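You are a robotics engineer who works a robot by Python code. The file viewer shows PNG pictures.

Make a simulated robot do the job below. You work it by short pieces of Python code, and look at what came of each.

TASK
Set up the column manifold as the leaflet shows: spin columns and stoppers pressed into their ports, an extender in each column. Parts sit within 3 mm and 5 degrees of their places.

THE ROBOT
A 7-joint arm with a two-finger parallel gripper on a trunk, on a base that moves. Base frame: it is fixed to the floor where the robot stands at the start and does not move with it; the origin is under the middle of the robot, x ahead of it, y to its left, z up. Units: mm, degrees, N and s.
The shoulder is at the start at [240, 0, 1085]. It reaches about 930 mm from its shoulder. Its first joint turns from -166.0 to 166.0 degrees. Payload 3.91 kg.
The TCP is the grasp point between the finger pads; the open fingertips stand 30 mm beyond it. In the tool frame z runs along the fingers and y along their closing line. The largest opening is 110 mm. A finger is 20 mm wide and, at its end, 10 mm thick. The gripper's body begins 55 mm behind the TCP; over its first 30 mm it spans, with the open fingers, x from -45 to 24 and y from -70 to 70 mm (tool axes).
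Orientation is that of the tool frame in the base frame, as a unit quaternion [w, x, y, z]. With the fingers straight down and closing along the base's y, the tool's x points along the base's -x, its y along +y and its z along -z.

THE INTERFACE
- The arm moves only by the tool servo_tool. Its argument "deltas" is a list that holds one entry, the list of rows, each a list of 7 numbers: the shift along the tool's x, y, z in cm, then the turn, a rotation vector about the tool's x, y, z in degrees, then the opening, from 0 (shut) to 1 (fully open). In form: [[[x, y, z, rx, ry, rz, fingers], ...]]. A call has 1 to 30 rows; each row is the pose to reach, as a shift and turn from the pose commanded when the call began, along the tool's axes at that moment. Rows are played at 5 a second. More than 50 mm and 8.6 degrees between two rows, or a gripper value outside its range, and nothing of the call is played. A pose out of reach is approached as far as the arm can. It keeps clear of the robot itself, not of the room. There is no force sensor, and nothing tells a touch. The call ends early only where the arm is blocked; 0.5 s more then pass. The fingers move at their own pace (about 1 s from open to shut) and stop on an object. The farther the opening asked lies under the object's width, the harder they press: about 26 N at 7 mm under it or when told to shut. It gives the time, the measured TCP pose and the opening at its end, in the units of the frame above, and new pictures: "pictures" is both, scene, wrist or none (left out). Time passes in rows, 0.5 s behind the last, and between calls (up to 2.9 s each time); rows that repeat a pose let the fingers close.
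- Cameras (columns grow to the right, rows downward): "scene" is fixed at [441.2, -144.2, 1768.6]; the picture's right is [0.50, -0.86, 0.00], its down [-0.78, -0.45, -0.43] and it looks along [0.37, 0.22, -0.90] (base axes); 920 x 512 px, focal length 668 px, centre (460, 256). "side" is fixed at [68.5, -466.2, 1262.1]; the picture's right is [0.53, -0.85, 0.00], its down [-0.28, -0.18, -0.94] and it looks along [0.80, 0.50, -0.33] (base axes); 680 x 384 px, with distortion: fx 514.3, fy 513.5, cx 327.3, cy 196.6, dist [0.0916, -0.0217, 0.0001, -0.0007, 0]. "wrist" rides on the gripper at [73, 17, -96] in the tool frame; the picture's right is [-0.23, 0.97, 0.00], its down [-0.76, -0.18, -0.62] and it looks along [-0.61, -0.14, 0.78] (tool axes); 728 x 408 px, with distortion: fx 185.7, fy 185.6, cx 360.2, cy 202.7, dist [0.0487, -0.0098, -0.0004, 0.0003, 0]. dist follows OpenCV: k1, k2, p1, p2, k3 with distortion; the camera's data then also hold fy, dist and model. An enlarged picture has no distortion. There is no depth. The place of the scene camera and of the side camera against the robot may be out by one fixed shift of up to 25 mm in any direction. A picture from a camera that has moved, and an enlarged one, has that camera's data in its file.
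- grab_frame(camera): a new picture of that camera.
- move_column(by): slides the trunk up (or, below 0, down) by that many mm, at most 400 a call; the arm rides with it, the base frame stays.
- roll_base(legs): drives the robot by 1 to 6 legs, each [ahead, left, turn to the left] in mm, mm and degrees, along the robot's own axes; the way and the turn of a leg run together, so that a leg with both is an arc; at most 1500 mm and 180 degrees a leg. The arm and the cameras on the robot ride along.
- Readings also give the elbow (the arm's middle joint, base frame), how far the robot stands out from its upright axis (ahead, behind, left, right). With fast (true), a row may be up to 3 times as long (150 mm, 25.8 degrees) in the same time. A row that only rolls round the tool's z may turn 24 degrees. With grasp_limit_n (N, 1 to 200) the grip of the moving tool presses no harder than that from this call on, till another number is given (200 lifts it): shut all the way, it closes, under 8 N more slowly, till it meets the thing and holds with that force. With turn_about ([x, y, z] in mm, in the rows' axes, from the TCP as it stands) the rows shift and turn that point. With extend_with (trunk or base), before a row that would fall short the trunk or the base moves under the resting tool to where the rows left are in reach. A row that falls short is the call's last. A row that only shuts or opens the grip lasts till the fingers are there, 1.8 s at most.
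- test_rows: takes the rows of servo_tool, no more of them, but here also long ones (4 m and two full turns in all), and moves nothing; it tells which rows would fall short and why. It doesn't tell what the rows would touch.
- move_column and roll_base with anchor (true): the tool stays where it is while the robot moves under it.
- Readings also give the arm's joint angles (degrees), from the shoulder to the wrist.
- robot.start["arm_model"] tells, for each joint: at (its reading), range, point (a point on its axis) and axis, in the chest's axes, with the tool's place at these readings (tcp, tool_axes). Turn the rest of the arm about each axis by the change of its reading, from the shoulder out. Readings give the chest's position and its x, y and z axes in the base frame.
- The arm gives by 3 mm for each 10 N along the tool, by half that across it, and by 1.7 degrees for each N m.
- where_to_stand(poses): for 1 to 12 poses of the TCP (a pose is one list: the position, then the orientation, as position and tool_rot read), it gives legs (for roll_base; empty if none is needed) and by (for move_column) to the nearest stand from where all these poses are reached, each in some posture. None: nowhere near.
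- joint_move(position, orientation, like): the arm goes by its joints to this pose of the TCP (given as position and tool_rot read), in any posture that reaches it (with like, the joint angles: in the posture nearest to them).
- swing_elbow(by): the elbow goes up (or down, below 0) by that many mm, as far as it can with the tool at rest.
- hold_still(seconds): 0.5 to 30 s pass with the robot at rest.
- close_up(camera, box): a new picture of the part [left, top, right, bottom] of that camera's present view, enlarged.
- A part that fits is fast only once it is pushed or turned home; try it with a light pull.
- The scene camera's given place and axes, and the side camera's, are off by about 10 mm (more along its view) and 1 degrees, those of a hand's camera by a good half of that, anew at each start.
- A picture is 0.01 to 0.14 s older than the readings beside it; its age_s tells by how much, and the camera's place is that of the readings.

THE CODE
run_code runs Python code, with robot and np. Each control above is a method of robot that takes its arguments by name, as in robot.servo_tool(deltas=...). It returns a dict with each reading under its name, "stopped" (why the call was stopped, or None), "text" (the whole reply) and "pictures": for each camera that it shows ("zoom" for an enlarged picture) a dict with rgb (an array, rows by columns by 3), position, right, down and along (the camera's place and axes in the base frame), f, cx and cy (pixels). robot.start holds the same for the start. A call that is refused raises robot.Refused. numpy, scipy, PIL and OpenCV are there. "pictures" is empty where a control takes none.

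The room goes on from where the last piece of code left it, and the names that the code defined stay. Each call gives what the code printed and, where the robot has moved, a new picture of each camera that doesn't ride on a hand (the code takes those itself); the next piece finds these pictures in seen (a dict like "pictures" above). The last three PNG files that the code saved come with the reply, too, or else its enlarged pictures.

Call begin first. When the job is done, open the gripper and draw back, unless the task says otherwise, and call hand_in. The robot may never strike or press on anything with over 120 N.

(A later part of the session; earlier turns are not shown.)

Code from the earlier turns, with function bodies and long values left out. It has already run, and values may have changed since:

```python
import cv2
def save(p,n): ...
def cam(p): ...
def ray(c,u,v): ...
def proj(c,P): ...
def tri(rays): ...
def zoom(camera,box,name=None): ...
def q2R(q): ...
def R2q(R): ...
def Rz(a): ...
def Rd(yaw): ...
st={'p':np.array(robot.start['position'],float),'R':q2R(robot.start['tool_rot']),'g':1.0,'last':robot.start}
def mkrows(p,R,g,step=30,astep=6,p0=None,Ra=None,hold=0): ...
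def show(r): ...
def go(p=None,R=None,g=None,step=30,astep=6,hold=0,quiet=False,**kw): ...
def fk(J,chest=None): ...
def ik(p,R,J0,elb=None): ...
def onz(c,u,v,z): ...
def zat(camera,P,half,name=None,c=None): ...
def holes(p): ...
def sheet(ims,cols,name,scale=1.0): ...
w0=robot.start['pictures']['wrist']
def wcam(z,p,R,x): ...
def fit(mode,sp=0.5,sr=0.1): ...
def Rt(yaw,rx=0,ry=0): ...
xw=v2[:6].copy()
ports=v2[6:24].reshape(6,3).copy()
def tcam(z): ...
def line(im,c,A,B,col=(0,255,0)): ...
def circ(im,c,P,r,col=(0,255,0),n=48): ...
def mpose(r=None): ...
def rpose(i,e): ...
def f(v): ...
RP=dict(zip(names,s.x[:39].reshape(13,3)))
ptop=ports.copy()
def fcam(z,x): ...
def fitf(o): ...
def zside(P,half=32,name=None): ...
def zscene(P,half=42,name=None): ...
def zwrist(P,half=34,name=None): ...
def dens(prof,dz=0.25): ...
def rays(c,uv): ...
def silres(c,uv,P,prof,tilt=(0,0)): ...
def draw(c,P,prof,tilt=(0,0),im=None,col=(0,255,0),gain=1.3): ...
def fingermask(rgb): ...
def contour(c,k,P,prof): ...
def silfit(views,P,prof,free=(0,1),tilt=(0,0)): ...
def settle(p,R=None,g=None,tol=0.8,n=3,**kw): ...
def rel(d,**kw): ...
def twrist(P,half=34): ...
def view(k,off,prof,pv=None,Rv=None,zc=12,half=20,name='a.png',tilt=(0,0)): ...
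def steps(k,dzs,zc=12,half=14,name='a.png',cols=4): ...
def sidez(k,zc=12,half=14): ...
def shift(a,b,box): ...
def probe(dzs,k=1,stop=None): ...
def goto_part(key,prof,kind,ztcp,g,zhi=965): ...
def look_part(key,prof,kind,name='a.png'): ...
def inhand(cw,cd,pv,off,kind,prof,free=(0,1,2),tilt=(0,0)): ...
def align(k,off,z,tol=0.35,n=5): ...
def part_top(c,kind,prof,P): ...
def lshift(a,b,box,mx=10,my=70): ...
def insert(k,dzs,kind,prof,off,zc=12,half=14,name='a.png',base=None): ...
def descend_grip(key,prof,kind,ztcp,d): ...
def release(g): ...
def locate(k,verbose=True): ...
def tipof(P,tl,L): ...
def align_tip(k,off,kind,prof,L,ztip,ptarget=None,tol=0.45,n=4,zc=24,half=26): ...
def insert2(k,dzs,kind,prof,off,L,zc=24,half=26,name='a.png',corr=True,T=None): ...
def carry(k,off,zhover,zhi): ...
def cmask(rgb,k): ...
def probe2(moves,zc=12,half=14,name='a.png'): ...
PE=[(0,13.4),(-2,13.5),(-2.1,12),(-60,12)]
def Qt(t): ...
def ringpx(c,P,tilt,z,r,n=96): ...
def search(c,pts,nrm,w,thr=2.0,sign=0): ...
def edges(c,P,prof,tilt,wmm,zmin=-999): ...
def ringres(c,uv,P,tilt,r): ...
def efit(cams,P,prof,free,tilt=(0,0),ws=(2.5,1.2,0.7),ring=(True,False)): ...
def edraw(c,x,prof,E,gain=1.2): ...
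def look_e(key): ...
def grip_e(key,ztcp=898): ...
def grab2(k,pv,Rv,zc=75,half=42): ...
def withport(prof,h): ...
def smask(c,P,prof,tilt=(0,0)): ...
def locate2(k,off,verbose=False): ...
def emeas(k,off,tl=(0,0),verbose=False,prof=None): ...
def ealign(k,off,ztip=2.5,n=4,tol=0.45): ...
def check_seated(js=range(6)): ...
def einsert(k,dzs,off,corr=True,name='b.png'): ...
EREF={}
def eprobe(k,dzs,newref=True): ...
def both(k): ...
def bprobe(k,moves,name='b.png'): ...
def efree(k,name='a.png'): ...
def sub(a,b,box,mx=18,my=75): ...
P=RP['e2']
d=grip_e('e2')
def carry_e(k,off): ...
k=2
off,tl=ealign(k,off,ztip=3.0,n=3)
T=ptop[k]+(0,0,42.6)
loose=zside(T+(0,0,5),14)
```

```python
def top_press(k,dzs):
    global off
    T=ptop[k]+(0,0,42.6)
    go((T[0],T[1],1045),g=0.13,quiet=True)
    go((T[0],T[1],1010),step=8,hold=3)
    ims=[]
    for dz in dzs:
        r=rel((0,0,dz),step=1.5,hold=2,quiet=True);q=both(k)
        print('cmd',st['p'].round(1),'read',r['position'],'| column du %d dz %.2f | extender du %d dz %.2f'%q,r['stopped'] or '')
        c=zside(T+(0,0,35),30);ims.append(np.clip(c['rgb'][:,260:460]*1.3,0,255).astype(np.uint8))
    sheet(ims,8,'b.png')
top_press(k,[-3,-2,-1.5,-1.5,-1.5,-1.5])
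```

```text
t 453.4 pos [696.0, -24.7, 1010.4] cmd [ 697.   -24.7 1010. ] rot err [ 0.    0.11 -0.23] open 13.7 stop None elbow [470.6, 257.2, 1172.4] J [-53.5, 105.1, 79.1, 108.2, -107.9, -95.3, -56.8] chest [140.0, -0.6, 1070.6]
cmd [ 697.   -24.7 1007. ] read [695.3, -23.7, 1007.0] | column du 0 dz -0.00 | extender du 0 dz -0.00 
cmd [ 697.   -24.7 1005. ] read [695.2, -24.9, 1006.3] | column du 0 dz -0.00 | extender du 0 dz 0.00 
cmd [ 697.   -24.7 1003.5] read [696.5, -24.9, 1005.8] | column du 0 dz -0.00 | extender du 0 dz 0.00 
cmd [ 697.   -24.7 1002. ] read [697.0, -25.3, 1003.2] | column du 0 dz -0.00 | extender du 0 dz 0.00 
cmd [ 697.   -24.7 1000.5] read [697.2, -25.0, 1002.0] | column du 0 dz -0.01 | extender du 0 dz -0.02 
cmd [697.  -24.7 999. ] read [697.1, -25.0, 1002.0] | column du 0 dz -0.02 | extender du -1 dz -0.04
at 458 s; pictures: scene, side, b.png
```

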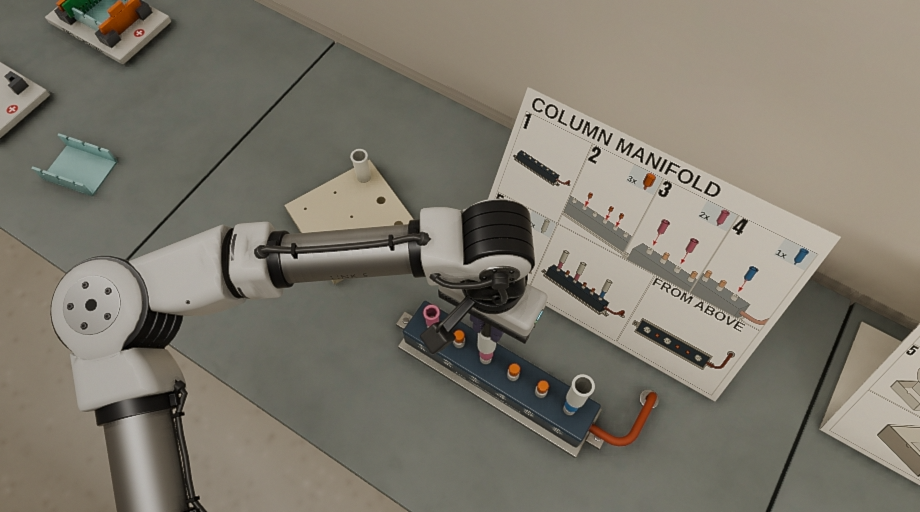

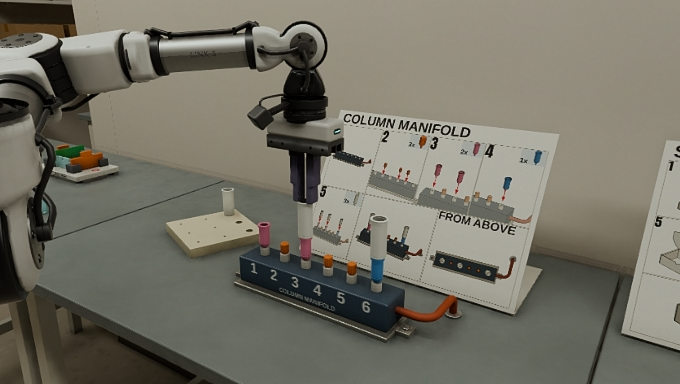

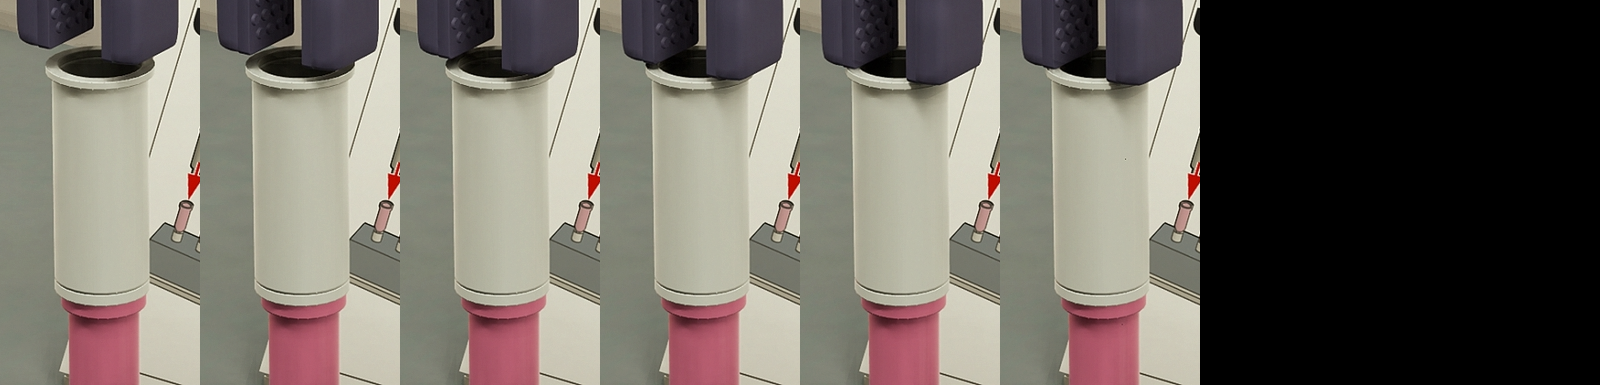

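```python
def tp(dzs):
    for dz in dzs:
        r=rel((0,0,dz),step=1.5,hold=2,quiet=True);q=both(k)
        print('cmd',st['p'].round(1),'read',r['position'],'| column du %d dz %.2f | extender du %d dz %.2f'%q,r['stopped'] or '')
tp([-1.5,-1.5,-1.5,-1,5,3,2,4])
rel((0,0,35),step=10,quiet=True);go((730,100,1045),hold=1,quiet=True)
efree(k);print(check_seated())
sheet([loose['rgb'],zside(T+(0,0,5),14)['rgb']],2,'b.png')
```

```text
cmd [697.  -24.7 997.5] read [697.0, -25.1, 1002.0] | column du 0 dz -0.02 | extender du -1 dz -0.05 
cmd [697.  -24.7 996. ] read [696.4, -24.9, 1002.6] | column du 0 dz -0.06 | extender du -1 dz -0.17 
cmd [697.  -24.7 994.5] read [696.2, -24.6, 1002.5] | column du -1 dz -0.05 | extender du -2 dz -0.17 
cmd [697.  -24.7 993.5] read [696.4, -24.7, 1002.5] | column du 0 dz -0.05 | extender du -2 dz -0.17 
cmd [697.  -24.7 998.5] read [696.3, -23.9, 1003.0] | column du 0 dz 0.00 | extender du -2 dz 0.00 
cmd [ 697.   -24.7 1001.5] read [695.8, -23.4, 1003.2] | column du 0 dz -0.01 | extender du -5 dz 0.02 
cmd [ 697.   -24.7 1003.5] read [695.7, -25.3, 1002.7] | column du 0 dz -0.00 | extender du -1 dz -0.03 
cmd [ 697.   -24.7 1007.5] read [695.6, -23.7, 1008.6] | column du 0 dz -0.00 | extender du -1 dz -0.03 
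extender top [-0.12  0.71 60.69] tilt [-0.1  0. ] res 0.08
1: du 0 dz -0.00 | 2: du 0 dz -0.03 | 3: du 0 dz -0.00 | 4: du 0 dz -0.02 | 5: du 0 dz -0.02 | 6: du 0 dz -0.00
at 468 s; pictures: scene, side, a.png, b.png
```

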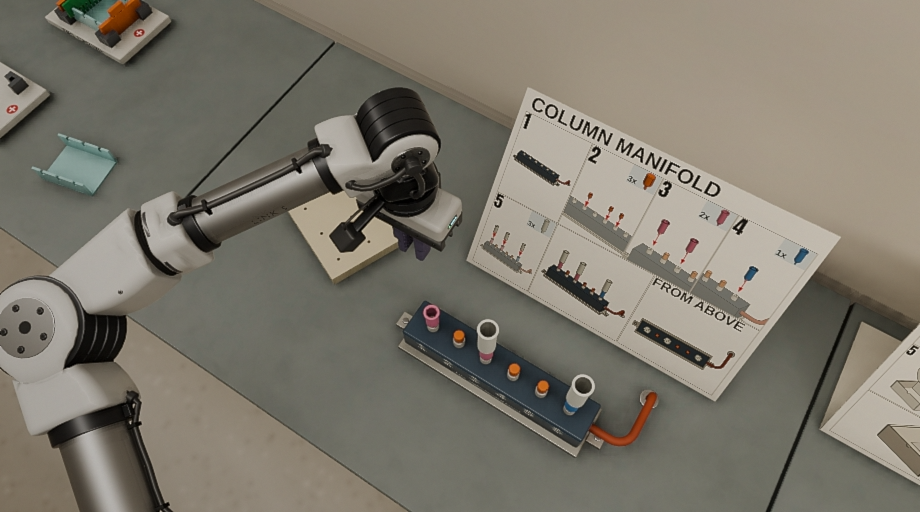

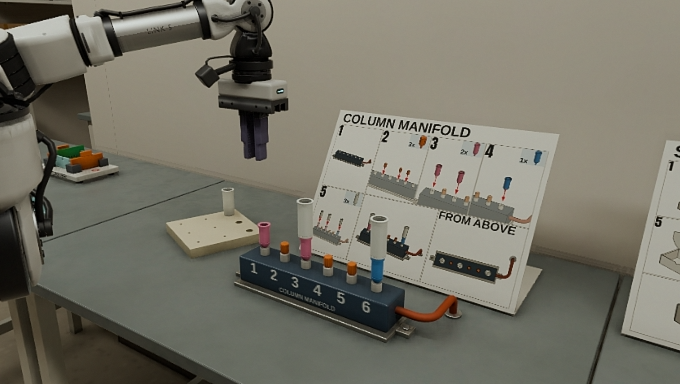

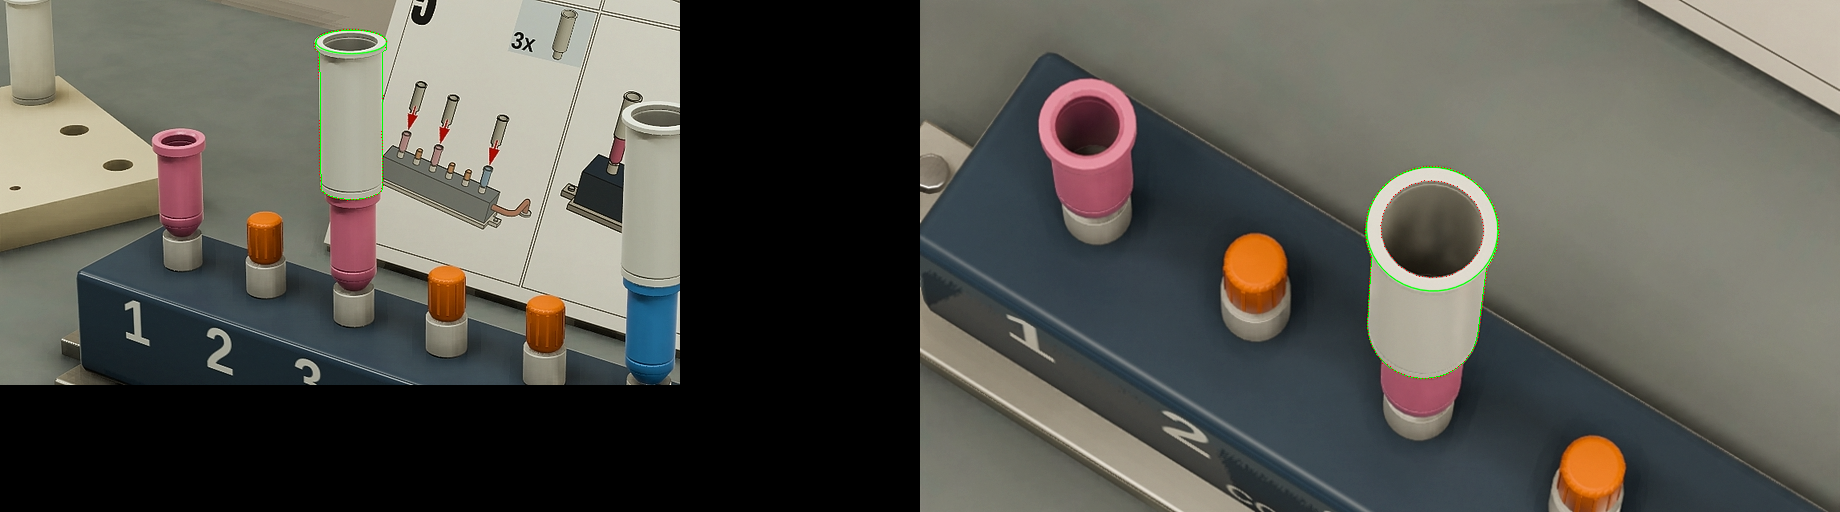

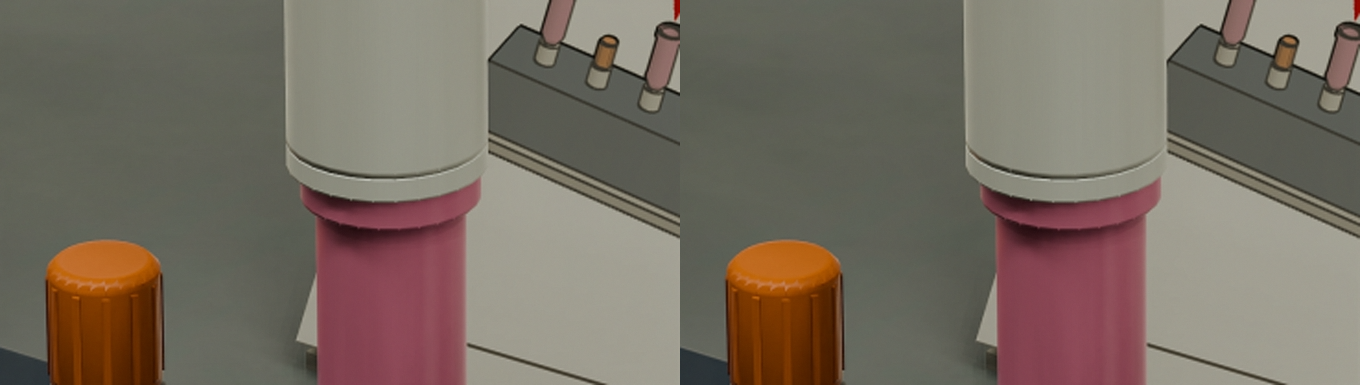

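```python
def edgepos(k,h):
    T=ptop[k]+(0,0,42.6);c=zside(T+(0,0,h),14);rt=np.array([c['right'][0],c['right'][1],0]);rt/=np.linalg.norm(rt)
    dirv=T-c['position'];dirv[2]=0;dirv/=np.linalg.norm(dirv);rt=np.array([dirv[1],-dirv[0],0])
    g=cv2.GaussianBlur(c['rgb'].astype(np.float32),(0,0),1.2);t=np.arange(-14.5,-9.5,0.04)
    X=np.array([[proj(c,T+(0,0,h+dz)+rt*a) for a in t] for dz in np.linspace(-4,4,17)],np.float32)
    v=cv2.remap(g,X[...,0],X[...,1],cv2.INTER_CUBIC).mean(0);d=np.linalg.norm(np.gradient(v,axis=0),axis=1);i=d.argmax()
    w=np.clip(d-0.7*d[i],0,None)*(np.abs(t-t[i])<0.4);return (t*w).sum()/w.sum()+12
def erel(k):
    T=ptop[k]+(0,0,42.6);P=T+(0,0,60.7);pv,Rv=locate2(k,P-np.array(st['last']['position']))
    z=zat('wrist',P+(0,0,-20),40,c=wcam(w0,pv,Rv,xw));cw=wcam(z,pv,Rv,xw);cw['rgb']=z['rgb']
    x,e,E=efit([cw],P,PE,(0,1));return x[:3]-pv,pv,cw
def nudge(k,side,intr=(-0.5,0.1,0.35,0.6)):
    T=ptop[k]+(0,0,42.6)
    go((T[0],T[1]+3*side,1045),g=0.42,quiet=True);go((T[0],T[1]+3*side,993),step=8,hold=3,quiet=True)
    d,pv,cw=erel(k);w=27.0+2*abs(d[1]);print('rim minus tcp',d.round(2),'touch at',round(w,2),'edge',round(edgepos(k,38),2),round(edgepos(k,8),2))
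    e0=edgepos(k,38);ims=[]
    for a in intr:
        r=go(g=(w-2*a)/110,hold=3,quiet=True);d,pv,cw=erel(k);e1=edgepos(k,38)
        print('intrusion %.2f'%a,'asked %.1f'%(w-2*a),'open',r['opening'],'rim-tcp',d[:2].round(2),'tool',pv.round(2),'moved at h38 %.2f'%(e1-e0),'h8 %.2f'%edgepos(k,8),check_seated([k]));ims.append(cw['rgb'])
        if abs(e1-e0)>0.5: break
    go(g=0.42,hold=3,quiet=True);print('after: h38 %.2f h8 %.2f'%(edgepos(k,38)-e0,edgepos(k,8)),check_seated([k]))
    sheet(ims,2,'a.png')
nudge(2,-1)
```

```text
rim minus tcp [  0.36   2.9  -19.55] touch at 32.8 edge -0.87 -0.73
intrusion -0.50 asked 33.8 open 34.0 rim-tcp [0.38 2.91] tool [696.35 -27.09 993.95] moved at h38 0.00 h8 -0.73 3: du 0 dz -0.00
intrusion 0.10 asked 32.6 open 33.0 rim-tcp [0.38 2.92] tool [696.35 -27.1  993.95] moved at h38 0.00 h8 -0.73 3: du 0 dz -0.00
intrusion 0.35 asked 32.1 open 33.0 rim-tcp [0.39 2.92] tool [696.34 -27.13 993.95] moved at h38 0.00 h8 -0.73 3: du 0 dz -0.00
intrusion 0.60 asked 31.6 open 32.1 rim-tcp [0.44 2.6 ] tool [696.34 -27.09 993.97] moved at h38 0.23 h8 -0.64 3: du 0 dz -0.00
after: h38 0.03 h8 -0.68 3: du 0 dz -0.00
at 477 s; pictures: scene, side, a.png
```

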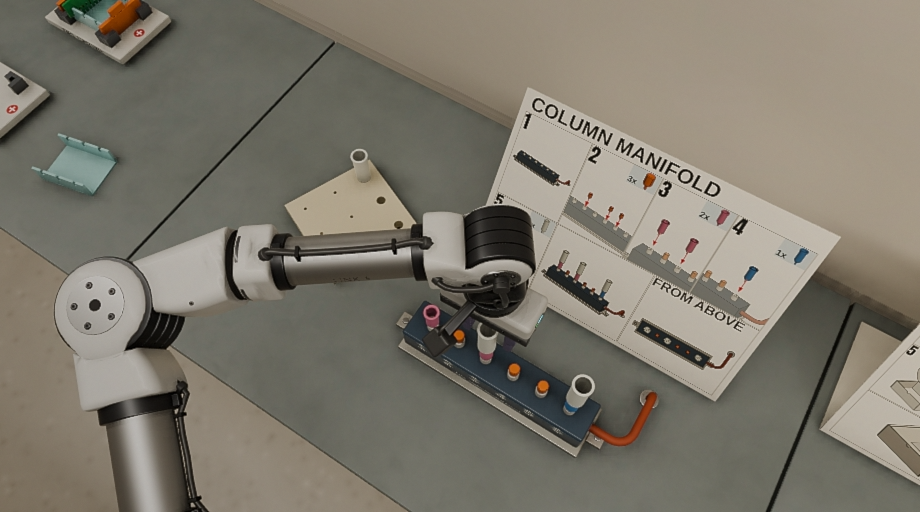

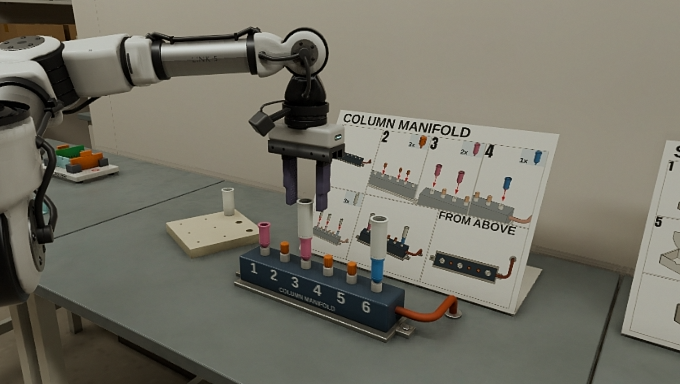

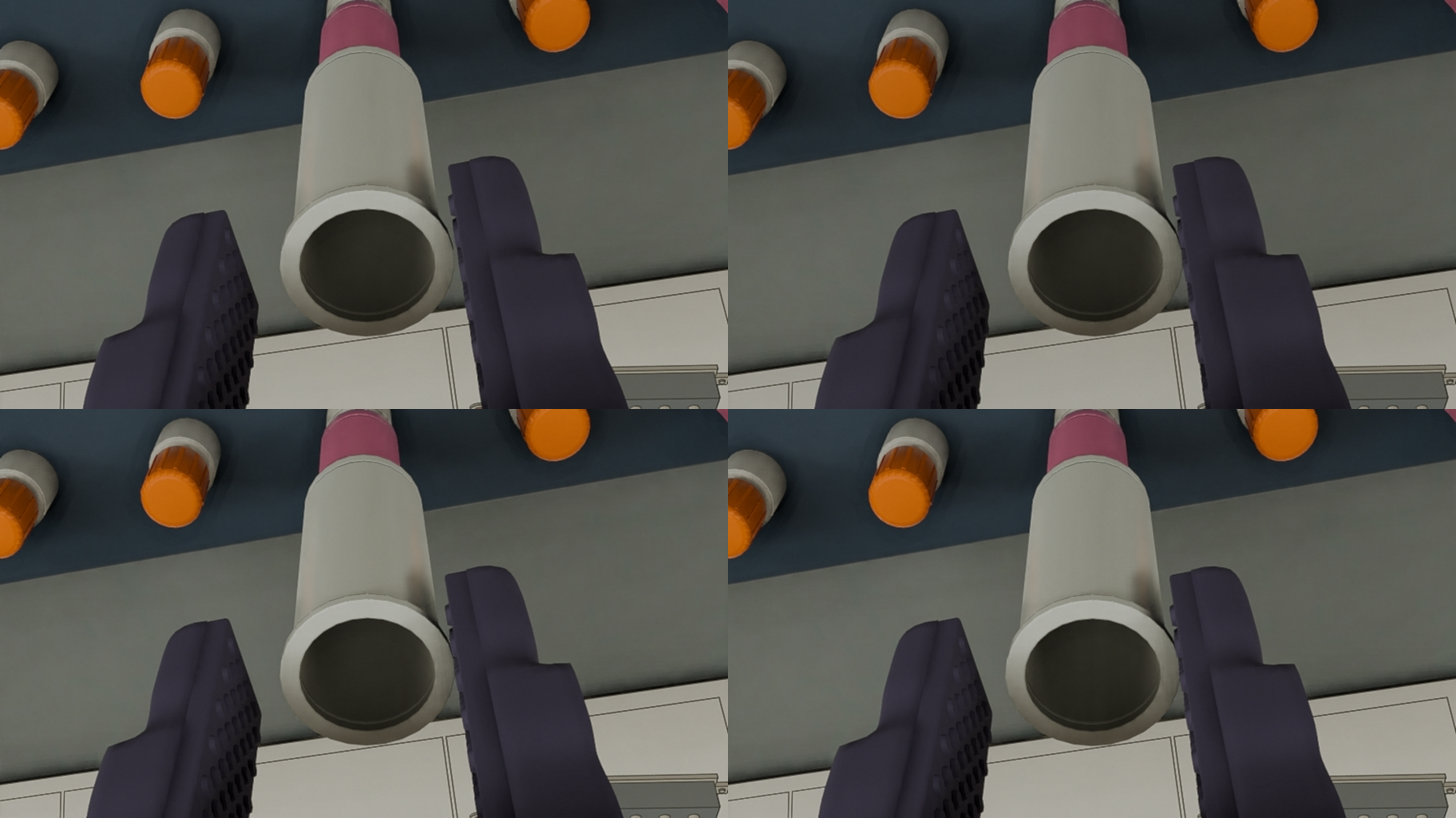

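```python
for o_ in (31.0,30.0):
    r=go(g=o_/110,hold=3,quiet=True);d,pv,cw=erel(2);print(o_,r['opening'],d.round(2),pv.round(2),'h38 %.2f h8 %.2f'%(edgepos(2,38),edgepos(2,8)),check_seated([2]))
    if d[1]>2.45: break
go(g=0.42,hold=3,quiet=True);print('h38 %.2f h8 %.2f'%(edgepos(2,38),edgepos(2,8)))
go((st['p'][0],st['p'][1],1045),step=10,quiet=True)
print('first extender');nudge(5,-1,(-0.5,0.2,0.5,0.75))
```

```text
31.0 30.7 [  0.43   2.11 -19.54] [696.37 -27.14 993.94] h38 -0.38 h8 -0.47 3: du 0 dz -0.00
30.0 30.7 [  0.45   2.1  -19.55] [696.35 -27.11 993.95] h38 -0.39 h8 -0.47 3: du 0 dz -0.00
h38 -0.72 h8 -0.60
first extender
rim minus tcp [  0.54   3.   -17.51] touch at 33.01 edge -0.18 0.21
intrusion -0.50 asked 34.0 open 34.1 rim-tcp [0.56 3.  ] tool [ 691.89 -159.99  991.99] moved at h38 0.00 h8 0.21 6: du 0 dz -0.00
intrusion 0.20 asked 32.6 open 32.8 rim-tcp [0.57 3.  ] tool [ 691.88 -160.    992.01] moved at h38 0.00 h8 0.21 6: du 0 dz -0.00
intrusion 0.50 asked 32.0 open 32.8 rim-tcp [0.58 2.99] tool [ 691.89 -159.98  992.  ] moved at h38 0.00 h8 0.21 6: du 0 dz -0.00
intrusion 0.75 asked 31.5 open 32.2 rim-tcp [0.59 2.69] tool [ 691.86 -159.97  992.  ] moved at h38 0.27 h8 0.28 6: du 0 dz -0.00
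after: h38 -0.00 h8 0.21 6: du 0 dz -0.00
at 492 s; pictures: scene, side, a.png
```

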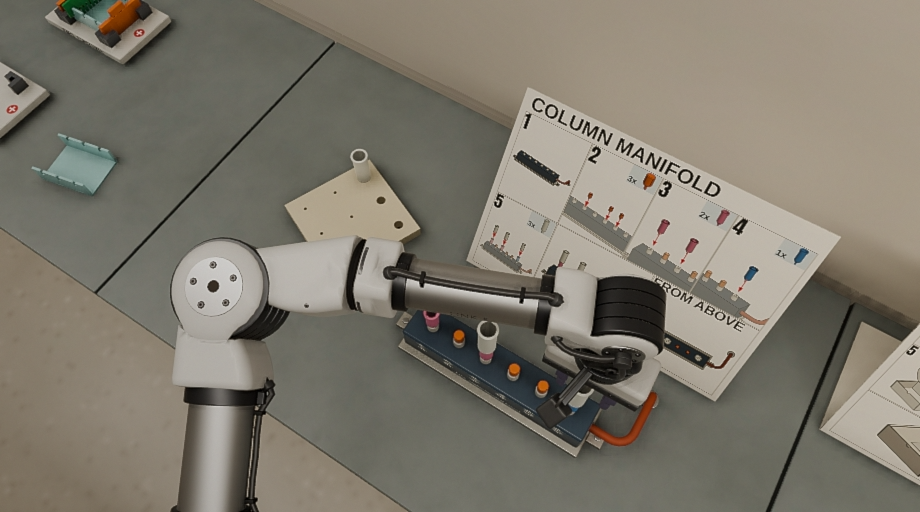

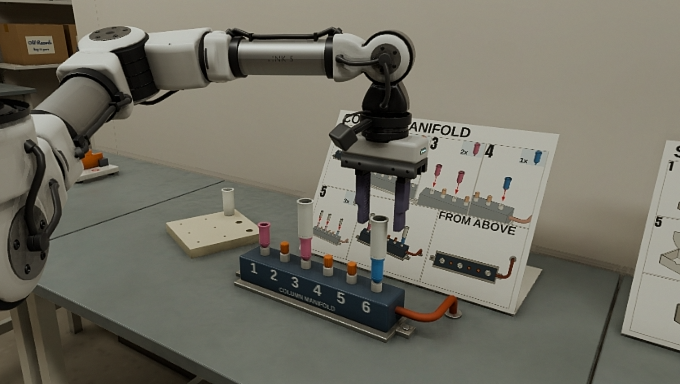

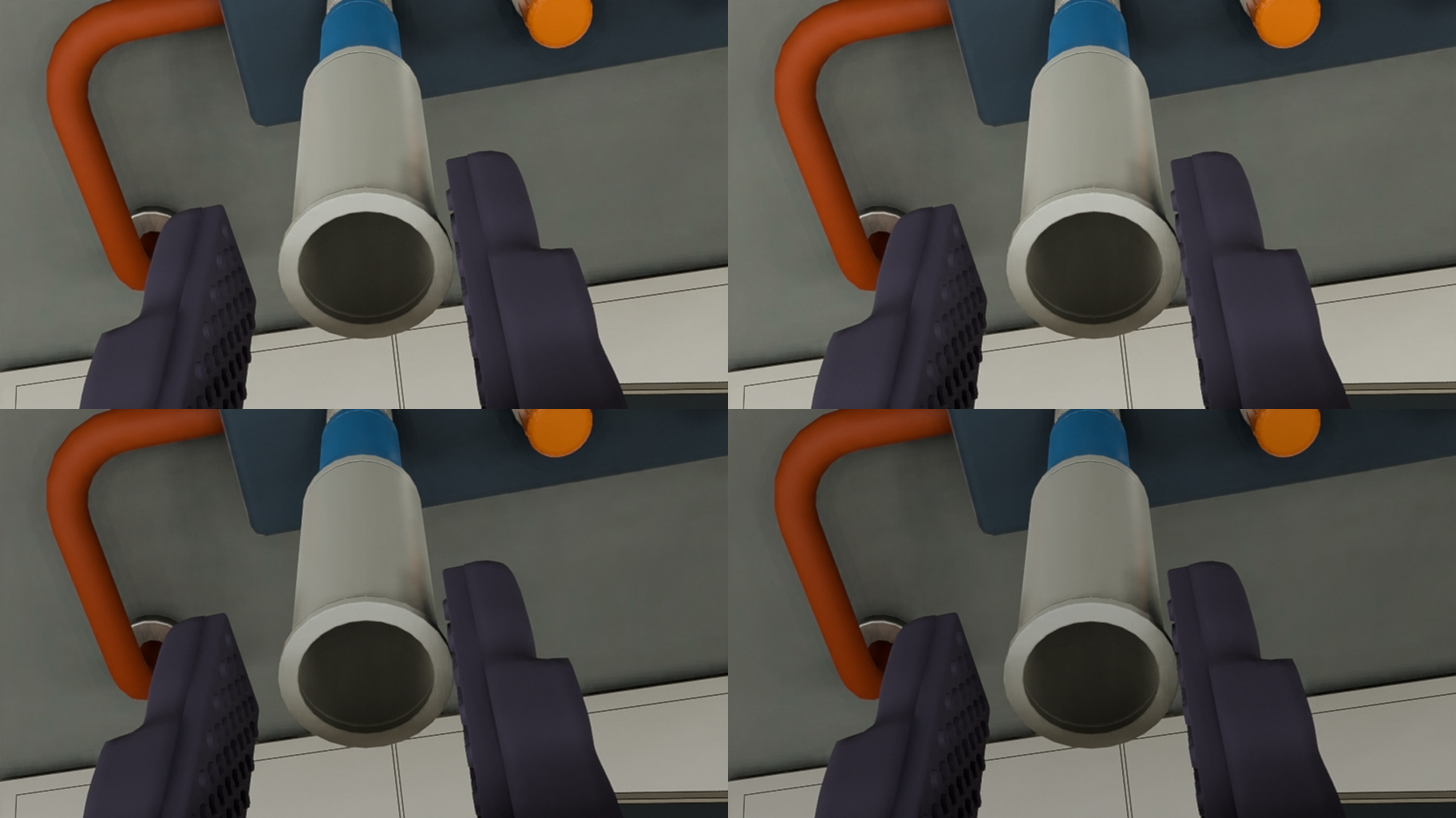

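```python
for o_ in (30.8,29.4):
    r=go(g=o_/110,hold=3,quiet=True);d,pv,cw=erel(5);print(o_,r['opening'],d.round(2),pv.round(2),'h38 %.2f h8 %.2f'%(edgepos(5,38),edgepos(5,8)),'col du %d dz %.2f | ext du %d dz %.2f'%both(5))
    bad=abs(pv[1]+159.98)>0.25
    go(g=0.42,hold=3,quiet=True);print('   open: h38 %.2f h8 %.2f'%(edgepos(5,38),edgepos(5,8)),'col du %d dz %.2f | ext du %d dz %.2f'%both(5))
    if bad: break
```

```text
30.8 31.2 [  0.61   2.26 -17.59] [ 691.87 -159.95  991.99] h38 0.37 h8 0.37 col du 0 dz -0.00 | ext du 9 dz 0.28
   open: h38 -0.17 h8 0.22 col du 0 dz -0.00 | ext du 5 dz 0.22
29.4 30.1 [  0.51   1.66 -17.57] [ 691.9  -159.97  991.97] h38 0.61 h8 0.43 col du 0 dz -0.00 | ext du 10 dz 0.28
   open: h38 -0.18 h8 0.22 col du 0 dz -0.00 | ext du 4 dz 0.22
at 498 s; pictures: scene, side, 1870_zoom.png, 1871_zoom.png, 1872_zoom.png
```

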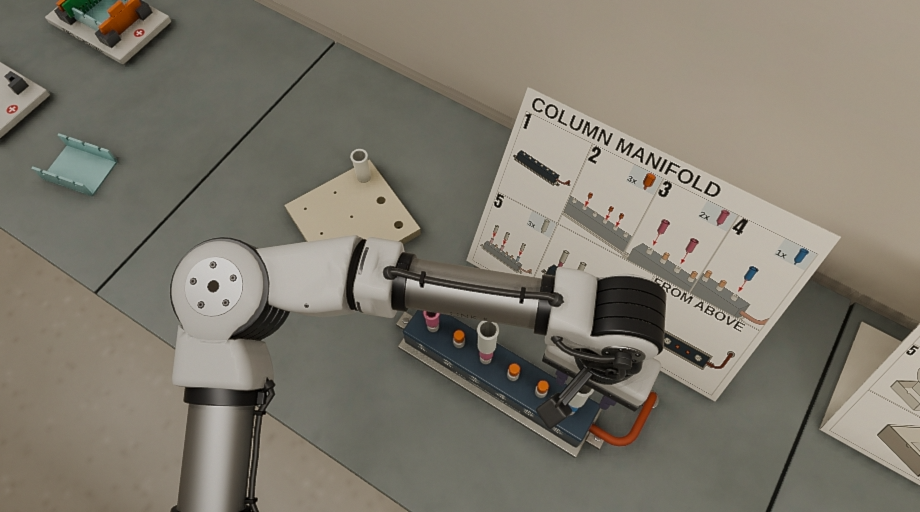

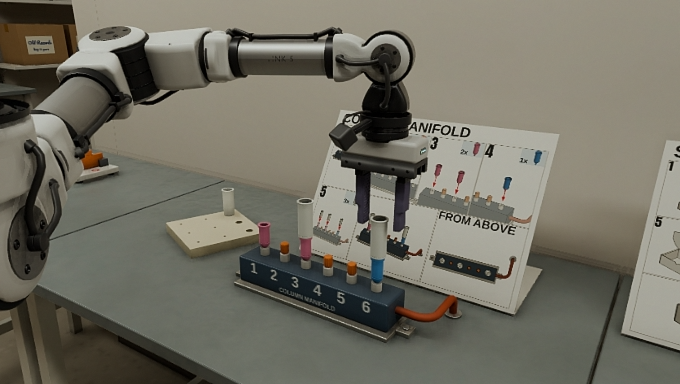

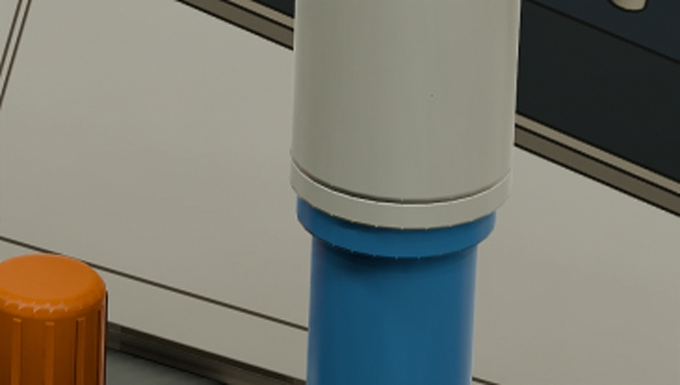

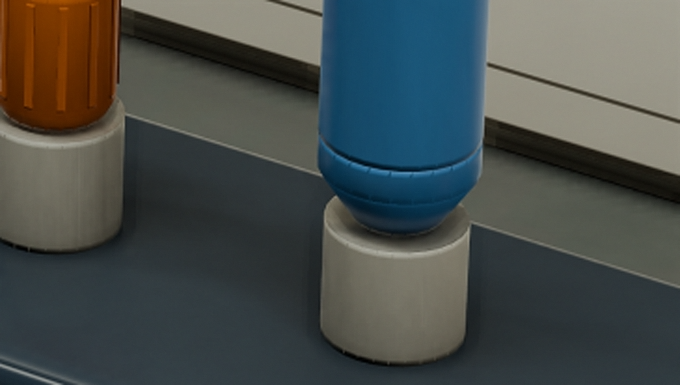

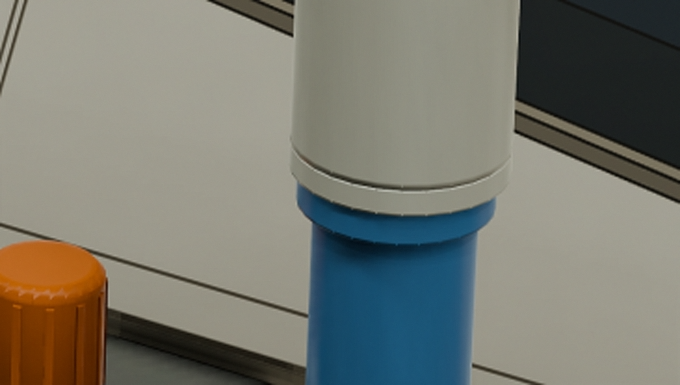

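```python
k=5;T=ptop[k]+(0,0,42.6)
rel((0.6,3.0,0),step=1.5,hold=3,quiet=True)
for i in range(5):
    d,pv,cw=erel(k);print('rim-tcp',d.round(2),'tool',pv.round(2),'cmd',st['p'].round(2))
    if abs(d[1])<0.25: break
    rel((0,d[1]*0.7,0),hold=3,quiet=True)
off=d.copy()
go(g=0.27,hold=3,quiet=True);go(g=0.0,hold=4)
print('col du %d dz %.2f | ext du %d dz %.2f'%both(k))
pv,_=locate2(k,off);print(pv.round(2))
for i in range(7):
    q=bprobe(k,[0.6])[0]
    if q[3]>2.2 or abs(q[1])>0.3: break
```

```text
rim-tcp [  0.05   1.04 -18.33] tool [ 692.29 -158.05  992.73] cmd [ 692.93 -156.94  993.  ]
rim-tcp [ -0.25  -0.34 -18.4 ] tool [ 692.54 -156.72  992.8 ] cmd [ 692.93 -156.22  993.  ]
rim-tcp [ -0.28  -0.35 -18.4 ] tool [ 692.57 -156.7   992.8 ] cmd [ 692.93 -156.46  993.  ]
rim-tcp [ -0.27  -0.35 -18.43] tool [ 692.59 -156.72  992.83] cmd [ 692.93 -156.7   993.  ]
rim-tcp [ -0.27  -0.34 -18.42] tool [ 692.58 -156.72  992.82] cmd [ 692.93 -156.94  993.  ]
t 506.6 pos [692.6, -156.7, 993.9] cmd [ 692.9 -157.2  993. ] rot err [-0.11  0.11 -0.23] open 25.9 stop None elbow [536.9, 173.3, 1180.9] J [-35.6, 107.4, 84.4, 104.9, -108.4, -90.7, -70.1] chest [140.6, 0.5, 1071.6]
col du 0 dz -0.00 | ext du 5 dz 0.26
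[ 691.83 -157.22  992.83]
cmd [ 692.9 -157.2  993.6] vis [ 692.1 -157.6  993.7] lag 0.08 | column du 0 dz 0.00 | extender du 10 dz 1.14 
cmd [ 692.9 -157.2  994.2] vis [ 692.1 -157.6  993.6] lag -0.61 | column du 0 dz -0.00 | extender du 10 dz 1.13 
cmd [ 692.9 -157.2  994.8] vis [ 692.1 -157.6  994.5] lag -0.33 | column du 0 dz -0.00 | extender du 10 dz 1.99 
cmd [ 692.9 -157.2  995.4] vis [ 692.  -157.7  995.6] lag 0.15 | column du 0 dz -0.00 | extender du 9 dz 2.79
at 509 s; pictures: scene, side, b.png
```

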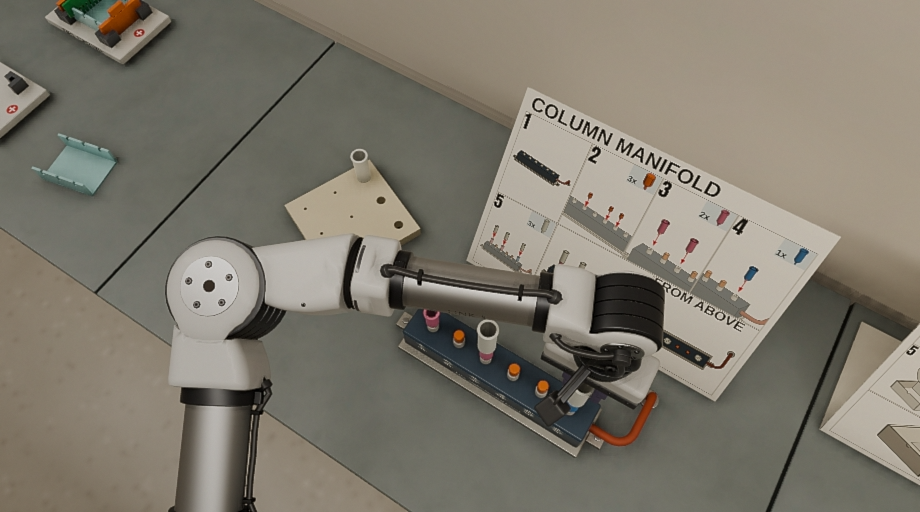

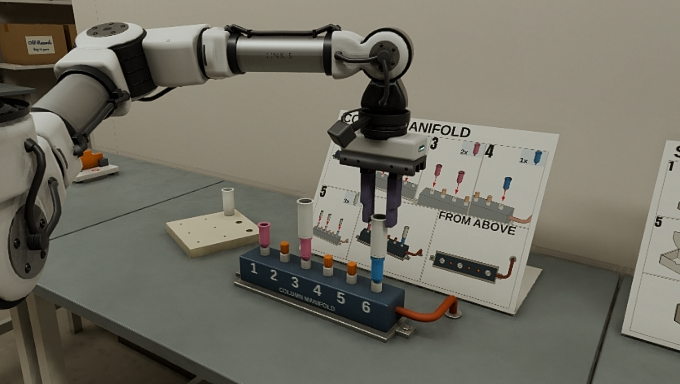

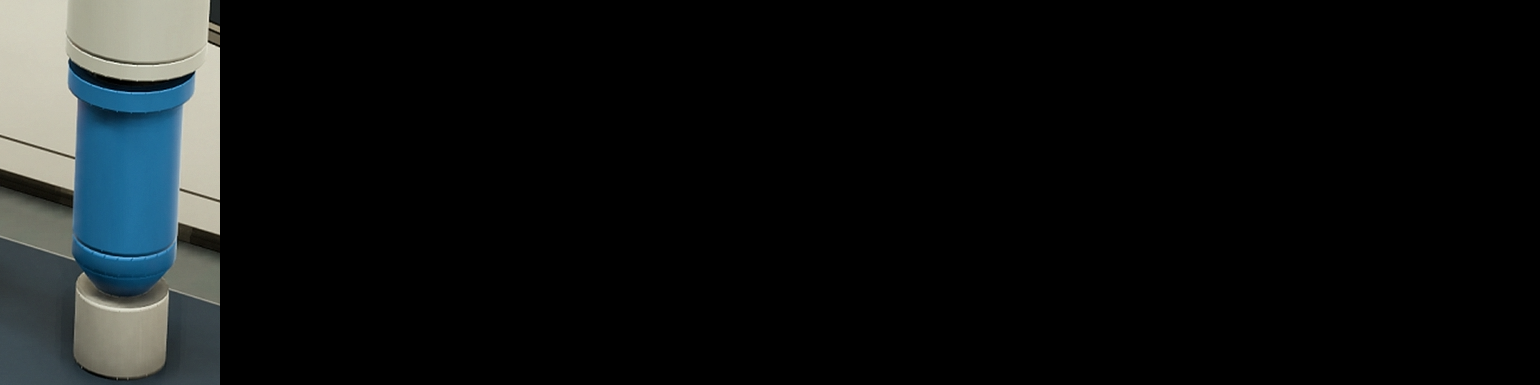

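```python
rel((0.3,0.3,6),step=2,hold=2,quiet=True)
pv,x,res=emeas(k,off,prof=PE);off=x[:3]-pv;print(off.round(2),(x[:3]-T).round(2),x[3:].round(1))
def ecentre(k,dzs,tgt=(0.1,0.1)):
    T=ptop[k]+(0,0,42.6);lat=np.zeros(2)
    for dz in dzs:
        r=rel((lat[0],lat[1],dz),step=1.5,hold=2,quiet=True);pv,x,res=emeas(k,off,prof=PE);b=tipof(x[:3],x[3:],60)-T
        print('cmd',st['p'].round(1),'vis',pv.round(1),'lag %.2f'%(pv[2]-st['p'][2]),'base',b.round(2),'tilt',x[3:].round(1),'| col du %d dz %.2f | ext du %d dz %.2f'%both(k))
        lat=np.clip(0.5*(np.array(tgt)-b[:2]),-0.4,0.4)
    return b
b=ecentre(k,[-3,-2,-1.5,-1,0,0])
```

```text
[  0.61   0.02 -18.54] [ 1.96 -0.01 68.99] [0.1 1.5]
cmd [ 693.2 -156.9  998.4] vis [ 693.7 -157.   997.6] lag -0.81 base [0.3  0.1  5.66] tilt [0.1 1.3] | col du 0 dz -0.00 | ext du 10 dz 5.77
cmd [ 693.1 -156.9  996.4] vis [ 693.6 -157.1  996.6] lag 0.17 base [ 0.25 -0.01  4.61] tilt [0.1 1.3] | col du 0 dz 0.01 | ext du 11 dz 4.68
cmd [ 693.1 -156.8  994.9] vis [ 692.8 -157.5  994. ] lag -0.89 base [-0.52 -0.34  1.94] tilt [0.1 1.4] | col du 0 dz -0.00 | ext du 9 dz 1.36
cmd [ 693.4 -156.6  993.9] vis [ 693.6 -157.2  993. ] lag -0.89 base [0.2  0.01 1.11] tilt [0.1 1.3] | col du 0 dz 0.01 | ext du 9 dz 0.89
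cmd [ 693.3 -156.6  993.9] vis [ 693.6 -157.2  993. ] lag -0.85 base [0.21 0.02 1.05] tilt [0.2 1.4] | col du 0 dz 0.01 | ext du 9 dz 0.89
cmd [ 693.3 -156.5  993.9] vis [ 693.6 -157.2  993. ] lag -0.85 base [0.19 0.02 1.07] tilt [0.2 1.4] | col du 0 dz 0.01 | ext du 9 dz 0.90
at 516 s; pictures: scene, side, a.png
```

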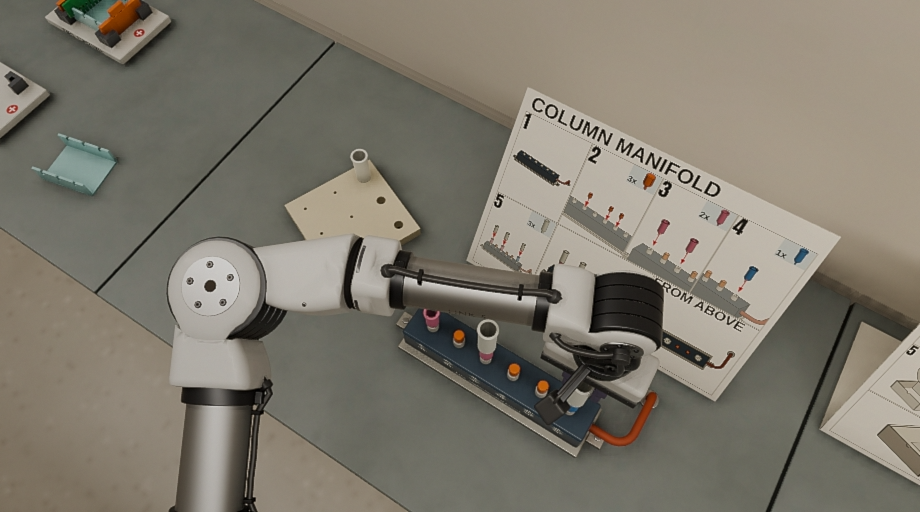

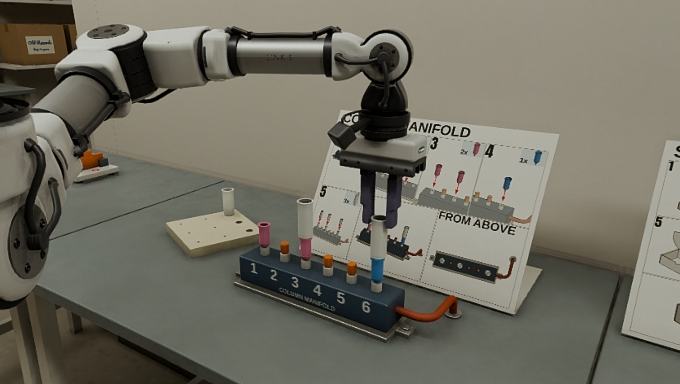

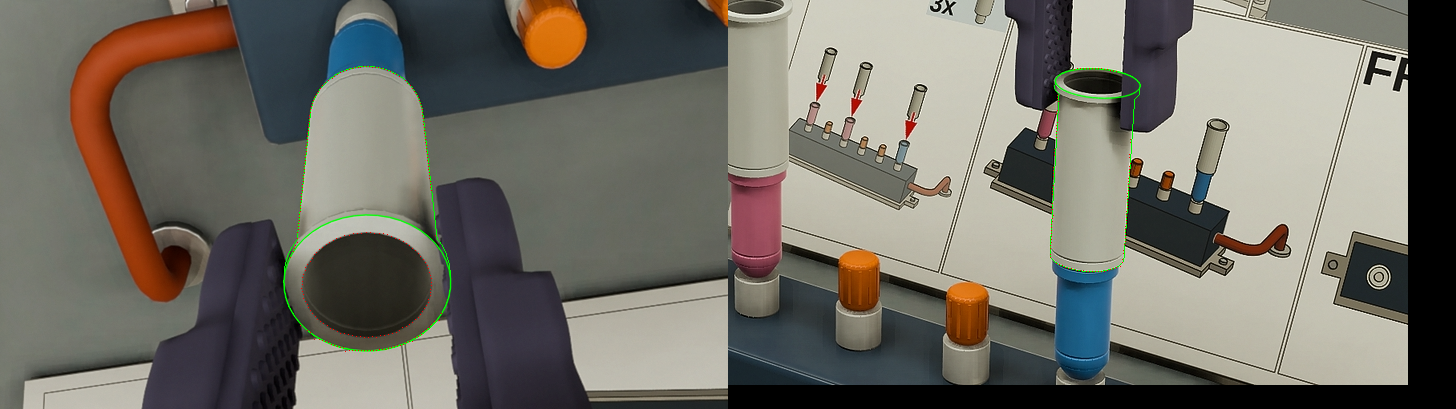

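```python
go(g=0.42,hold=4,quiet=True);print('released: col du %d dz %.2f | ext du %d dz %.2f'%both(k))
go((st['p'][0],st['p'][1],1020),step=8,hold=1,quiet=True)
go((T[0],T[1],1012),g=0.13,step=8,hold=4,quiet=True)
d,pv,cw=erel(k);print('rim-tcp',d.round(2),'rim',(d+pv-T).round(2))
def tpress(k,z,hold=4):
    go((st['p'][0],st['p'][1],1004),step=3,quiet=True)
    r=go((st['p'][0],st['p'][1],z),step=1.5,hold=hold,quiet=True);print('pressed: cmd %.1f'%z,'read',r['position'],'col du %d dz %.2f | ext du %d dz %.2f'%both(k),r['stopped'] or '')
    if r['stopped']: return True
    r=go((st['p'][0],st['p'][1],1010),step=2,hold=2,quiet=True);q=both(k);print('   lifted: col du %d dz %.2f | ext du %d dz %.2f'%q)
    return q
q0=both(k)
for z in (997,993.5,990.5):
    q=tpress(k,z)
    if q is True or q[3]-q0[3]>0.2 or abs(q[1])>0.2: break
```

```text
released: col du 0 dz -0.42 | ext du 1 dz -0.15
rim-tcp [ -0.37   1.09 -37.  ] rim [-0.22  0.33 60.7 ]
pressed: cmd 997.0 read [690.5, -157.8, 1002.0] col du 0 dz -0.03 | ext du 0 dz 0.23 
   lifted: col du 0 dz -0.00 | ext du 1 dz 0.27
at 525 s; pictures: scene, side, 2005_zoom.png, 2007_zoom.png, 2008_zoom.png
```

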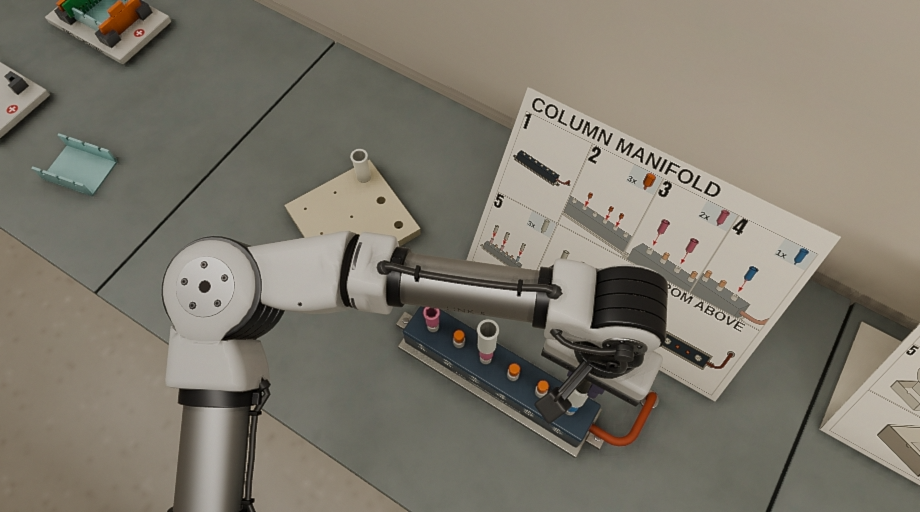

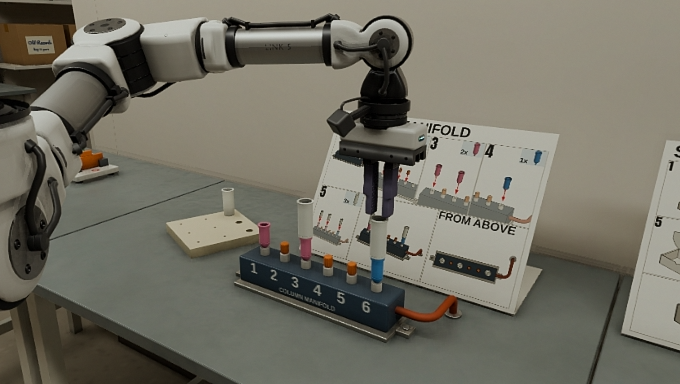

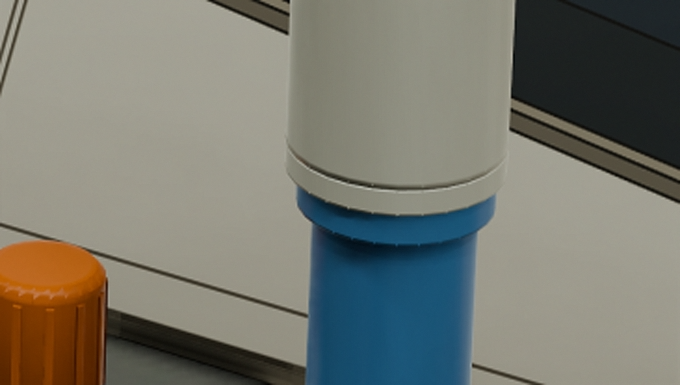

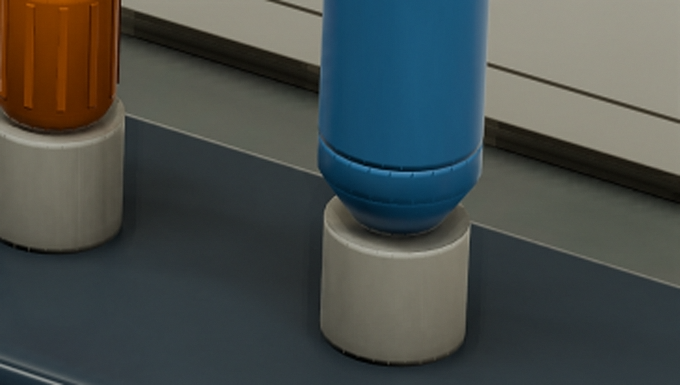

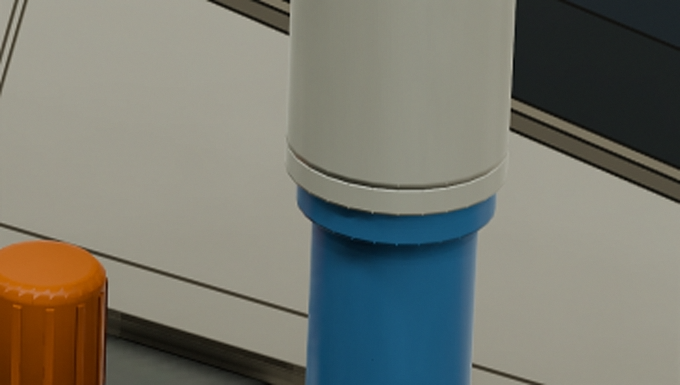

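```python
go((st['p'][0],st['p'][1],1045),step=10,quiet=True)
go((st['p'][0]+20,st['p'][1]+110,1060),hold=1,quiet=True)
efree(5,'b.png')
nudge(5,-1,(-0.5,0.3,0.75,1.0))
print('col du %d dz %.2f | ext du %d dz %.2f'%both(5))
```

```text
extender top [-0.08  0.56 60.84] tilt [-0.1 -0. ] res 0.06
rim minus tcp [  0.89   3.88 -19.65] touch at 34.77 edge -0.63 -0.21
intrusion -0.50 asked 35.8 open 35.9 rim-tcp [0.89 3.88] tool [ 691.34 -160.54  994.04] moved at h38 0.00 h8 -0.22 6: du 0 dz -0.00
intrusion 0.30 asked 34.2 open 33.8 rim-tcp [0.91 3.6 ] tool [ 691.33 -160.51  994.09] moved at h38 0.21 h8 -0.16 6: du 0 dz -0.00
intrusion 0.75 asked 33.3 open 33.8 rim-tcp [0.89 3.62] tool [ 691.33 -160.55  994.08] moved at h38 0.21 h8 -0.16 6: du 0 dz -0.00
intrusion 1.00 asked 32.8 open 33.8 rim-tcp [0.89 3.61] tool [ 691.33 -160.55  994.07] moved at h38 0.21 h8 -0.16 6: du 0 dz -0.00
after: h38 0.01 h8 -0.21 6: du 0 dz -0.00
col du 0 dz -0.00 | ext du 2 dz 0.26
at 536 s; pictures: scene, side, b.png, a.png
```

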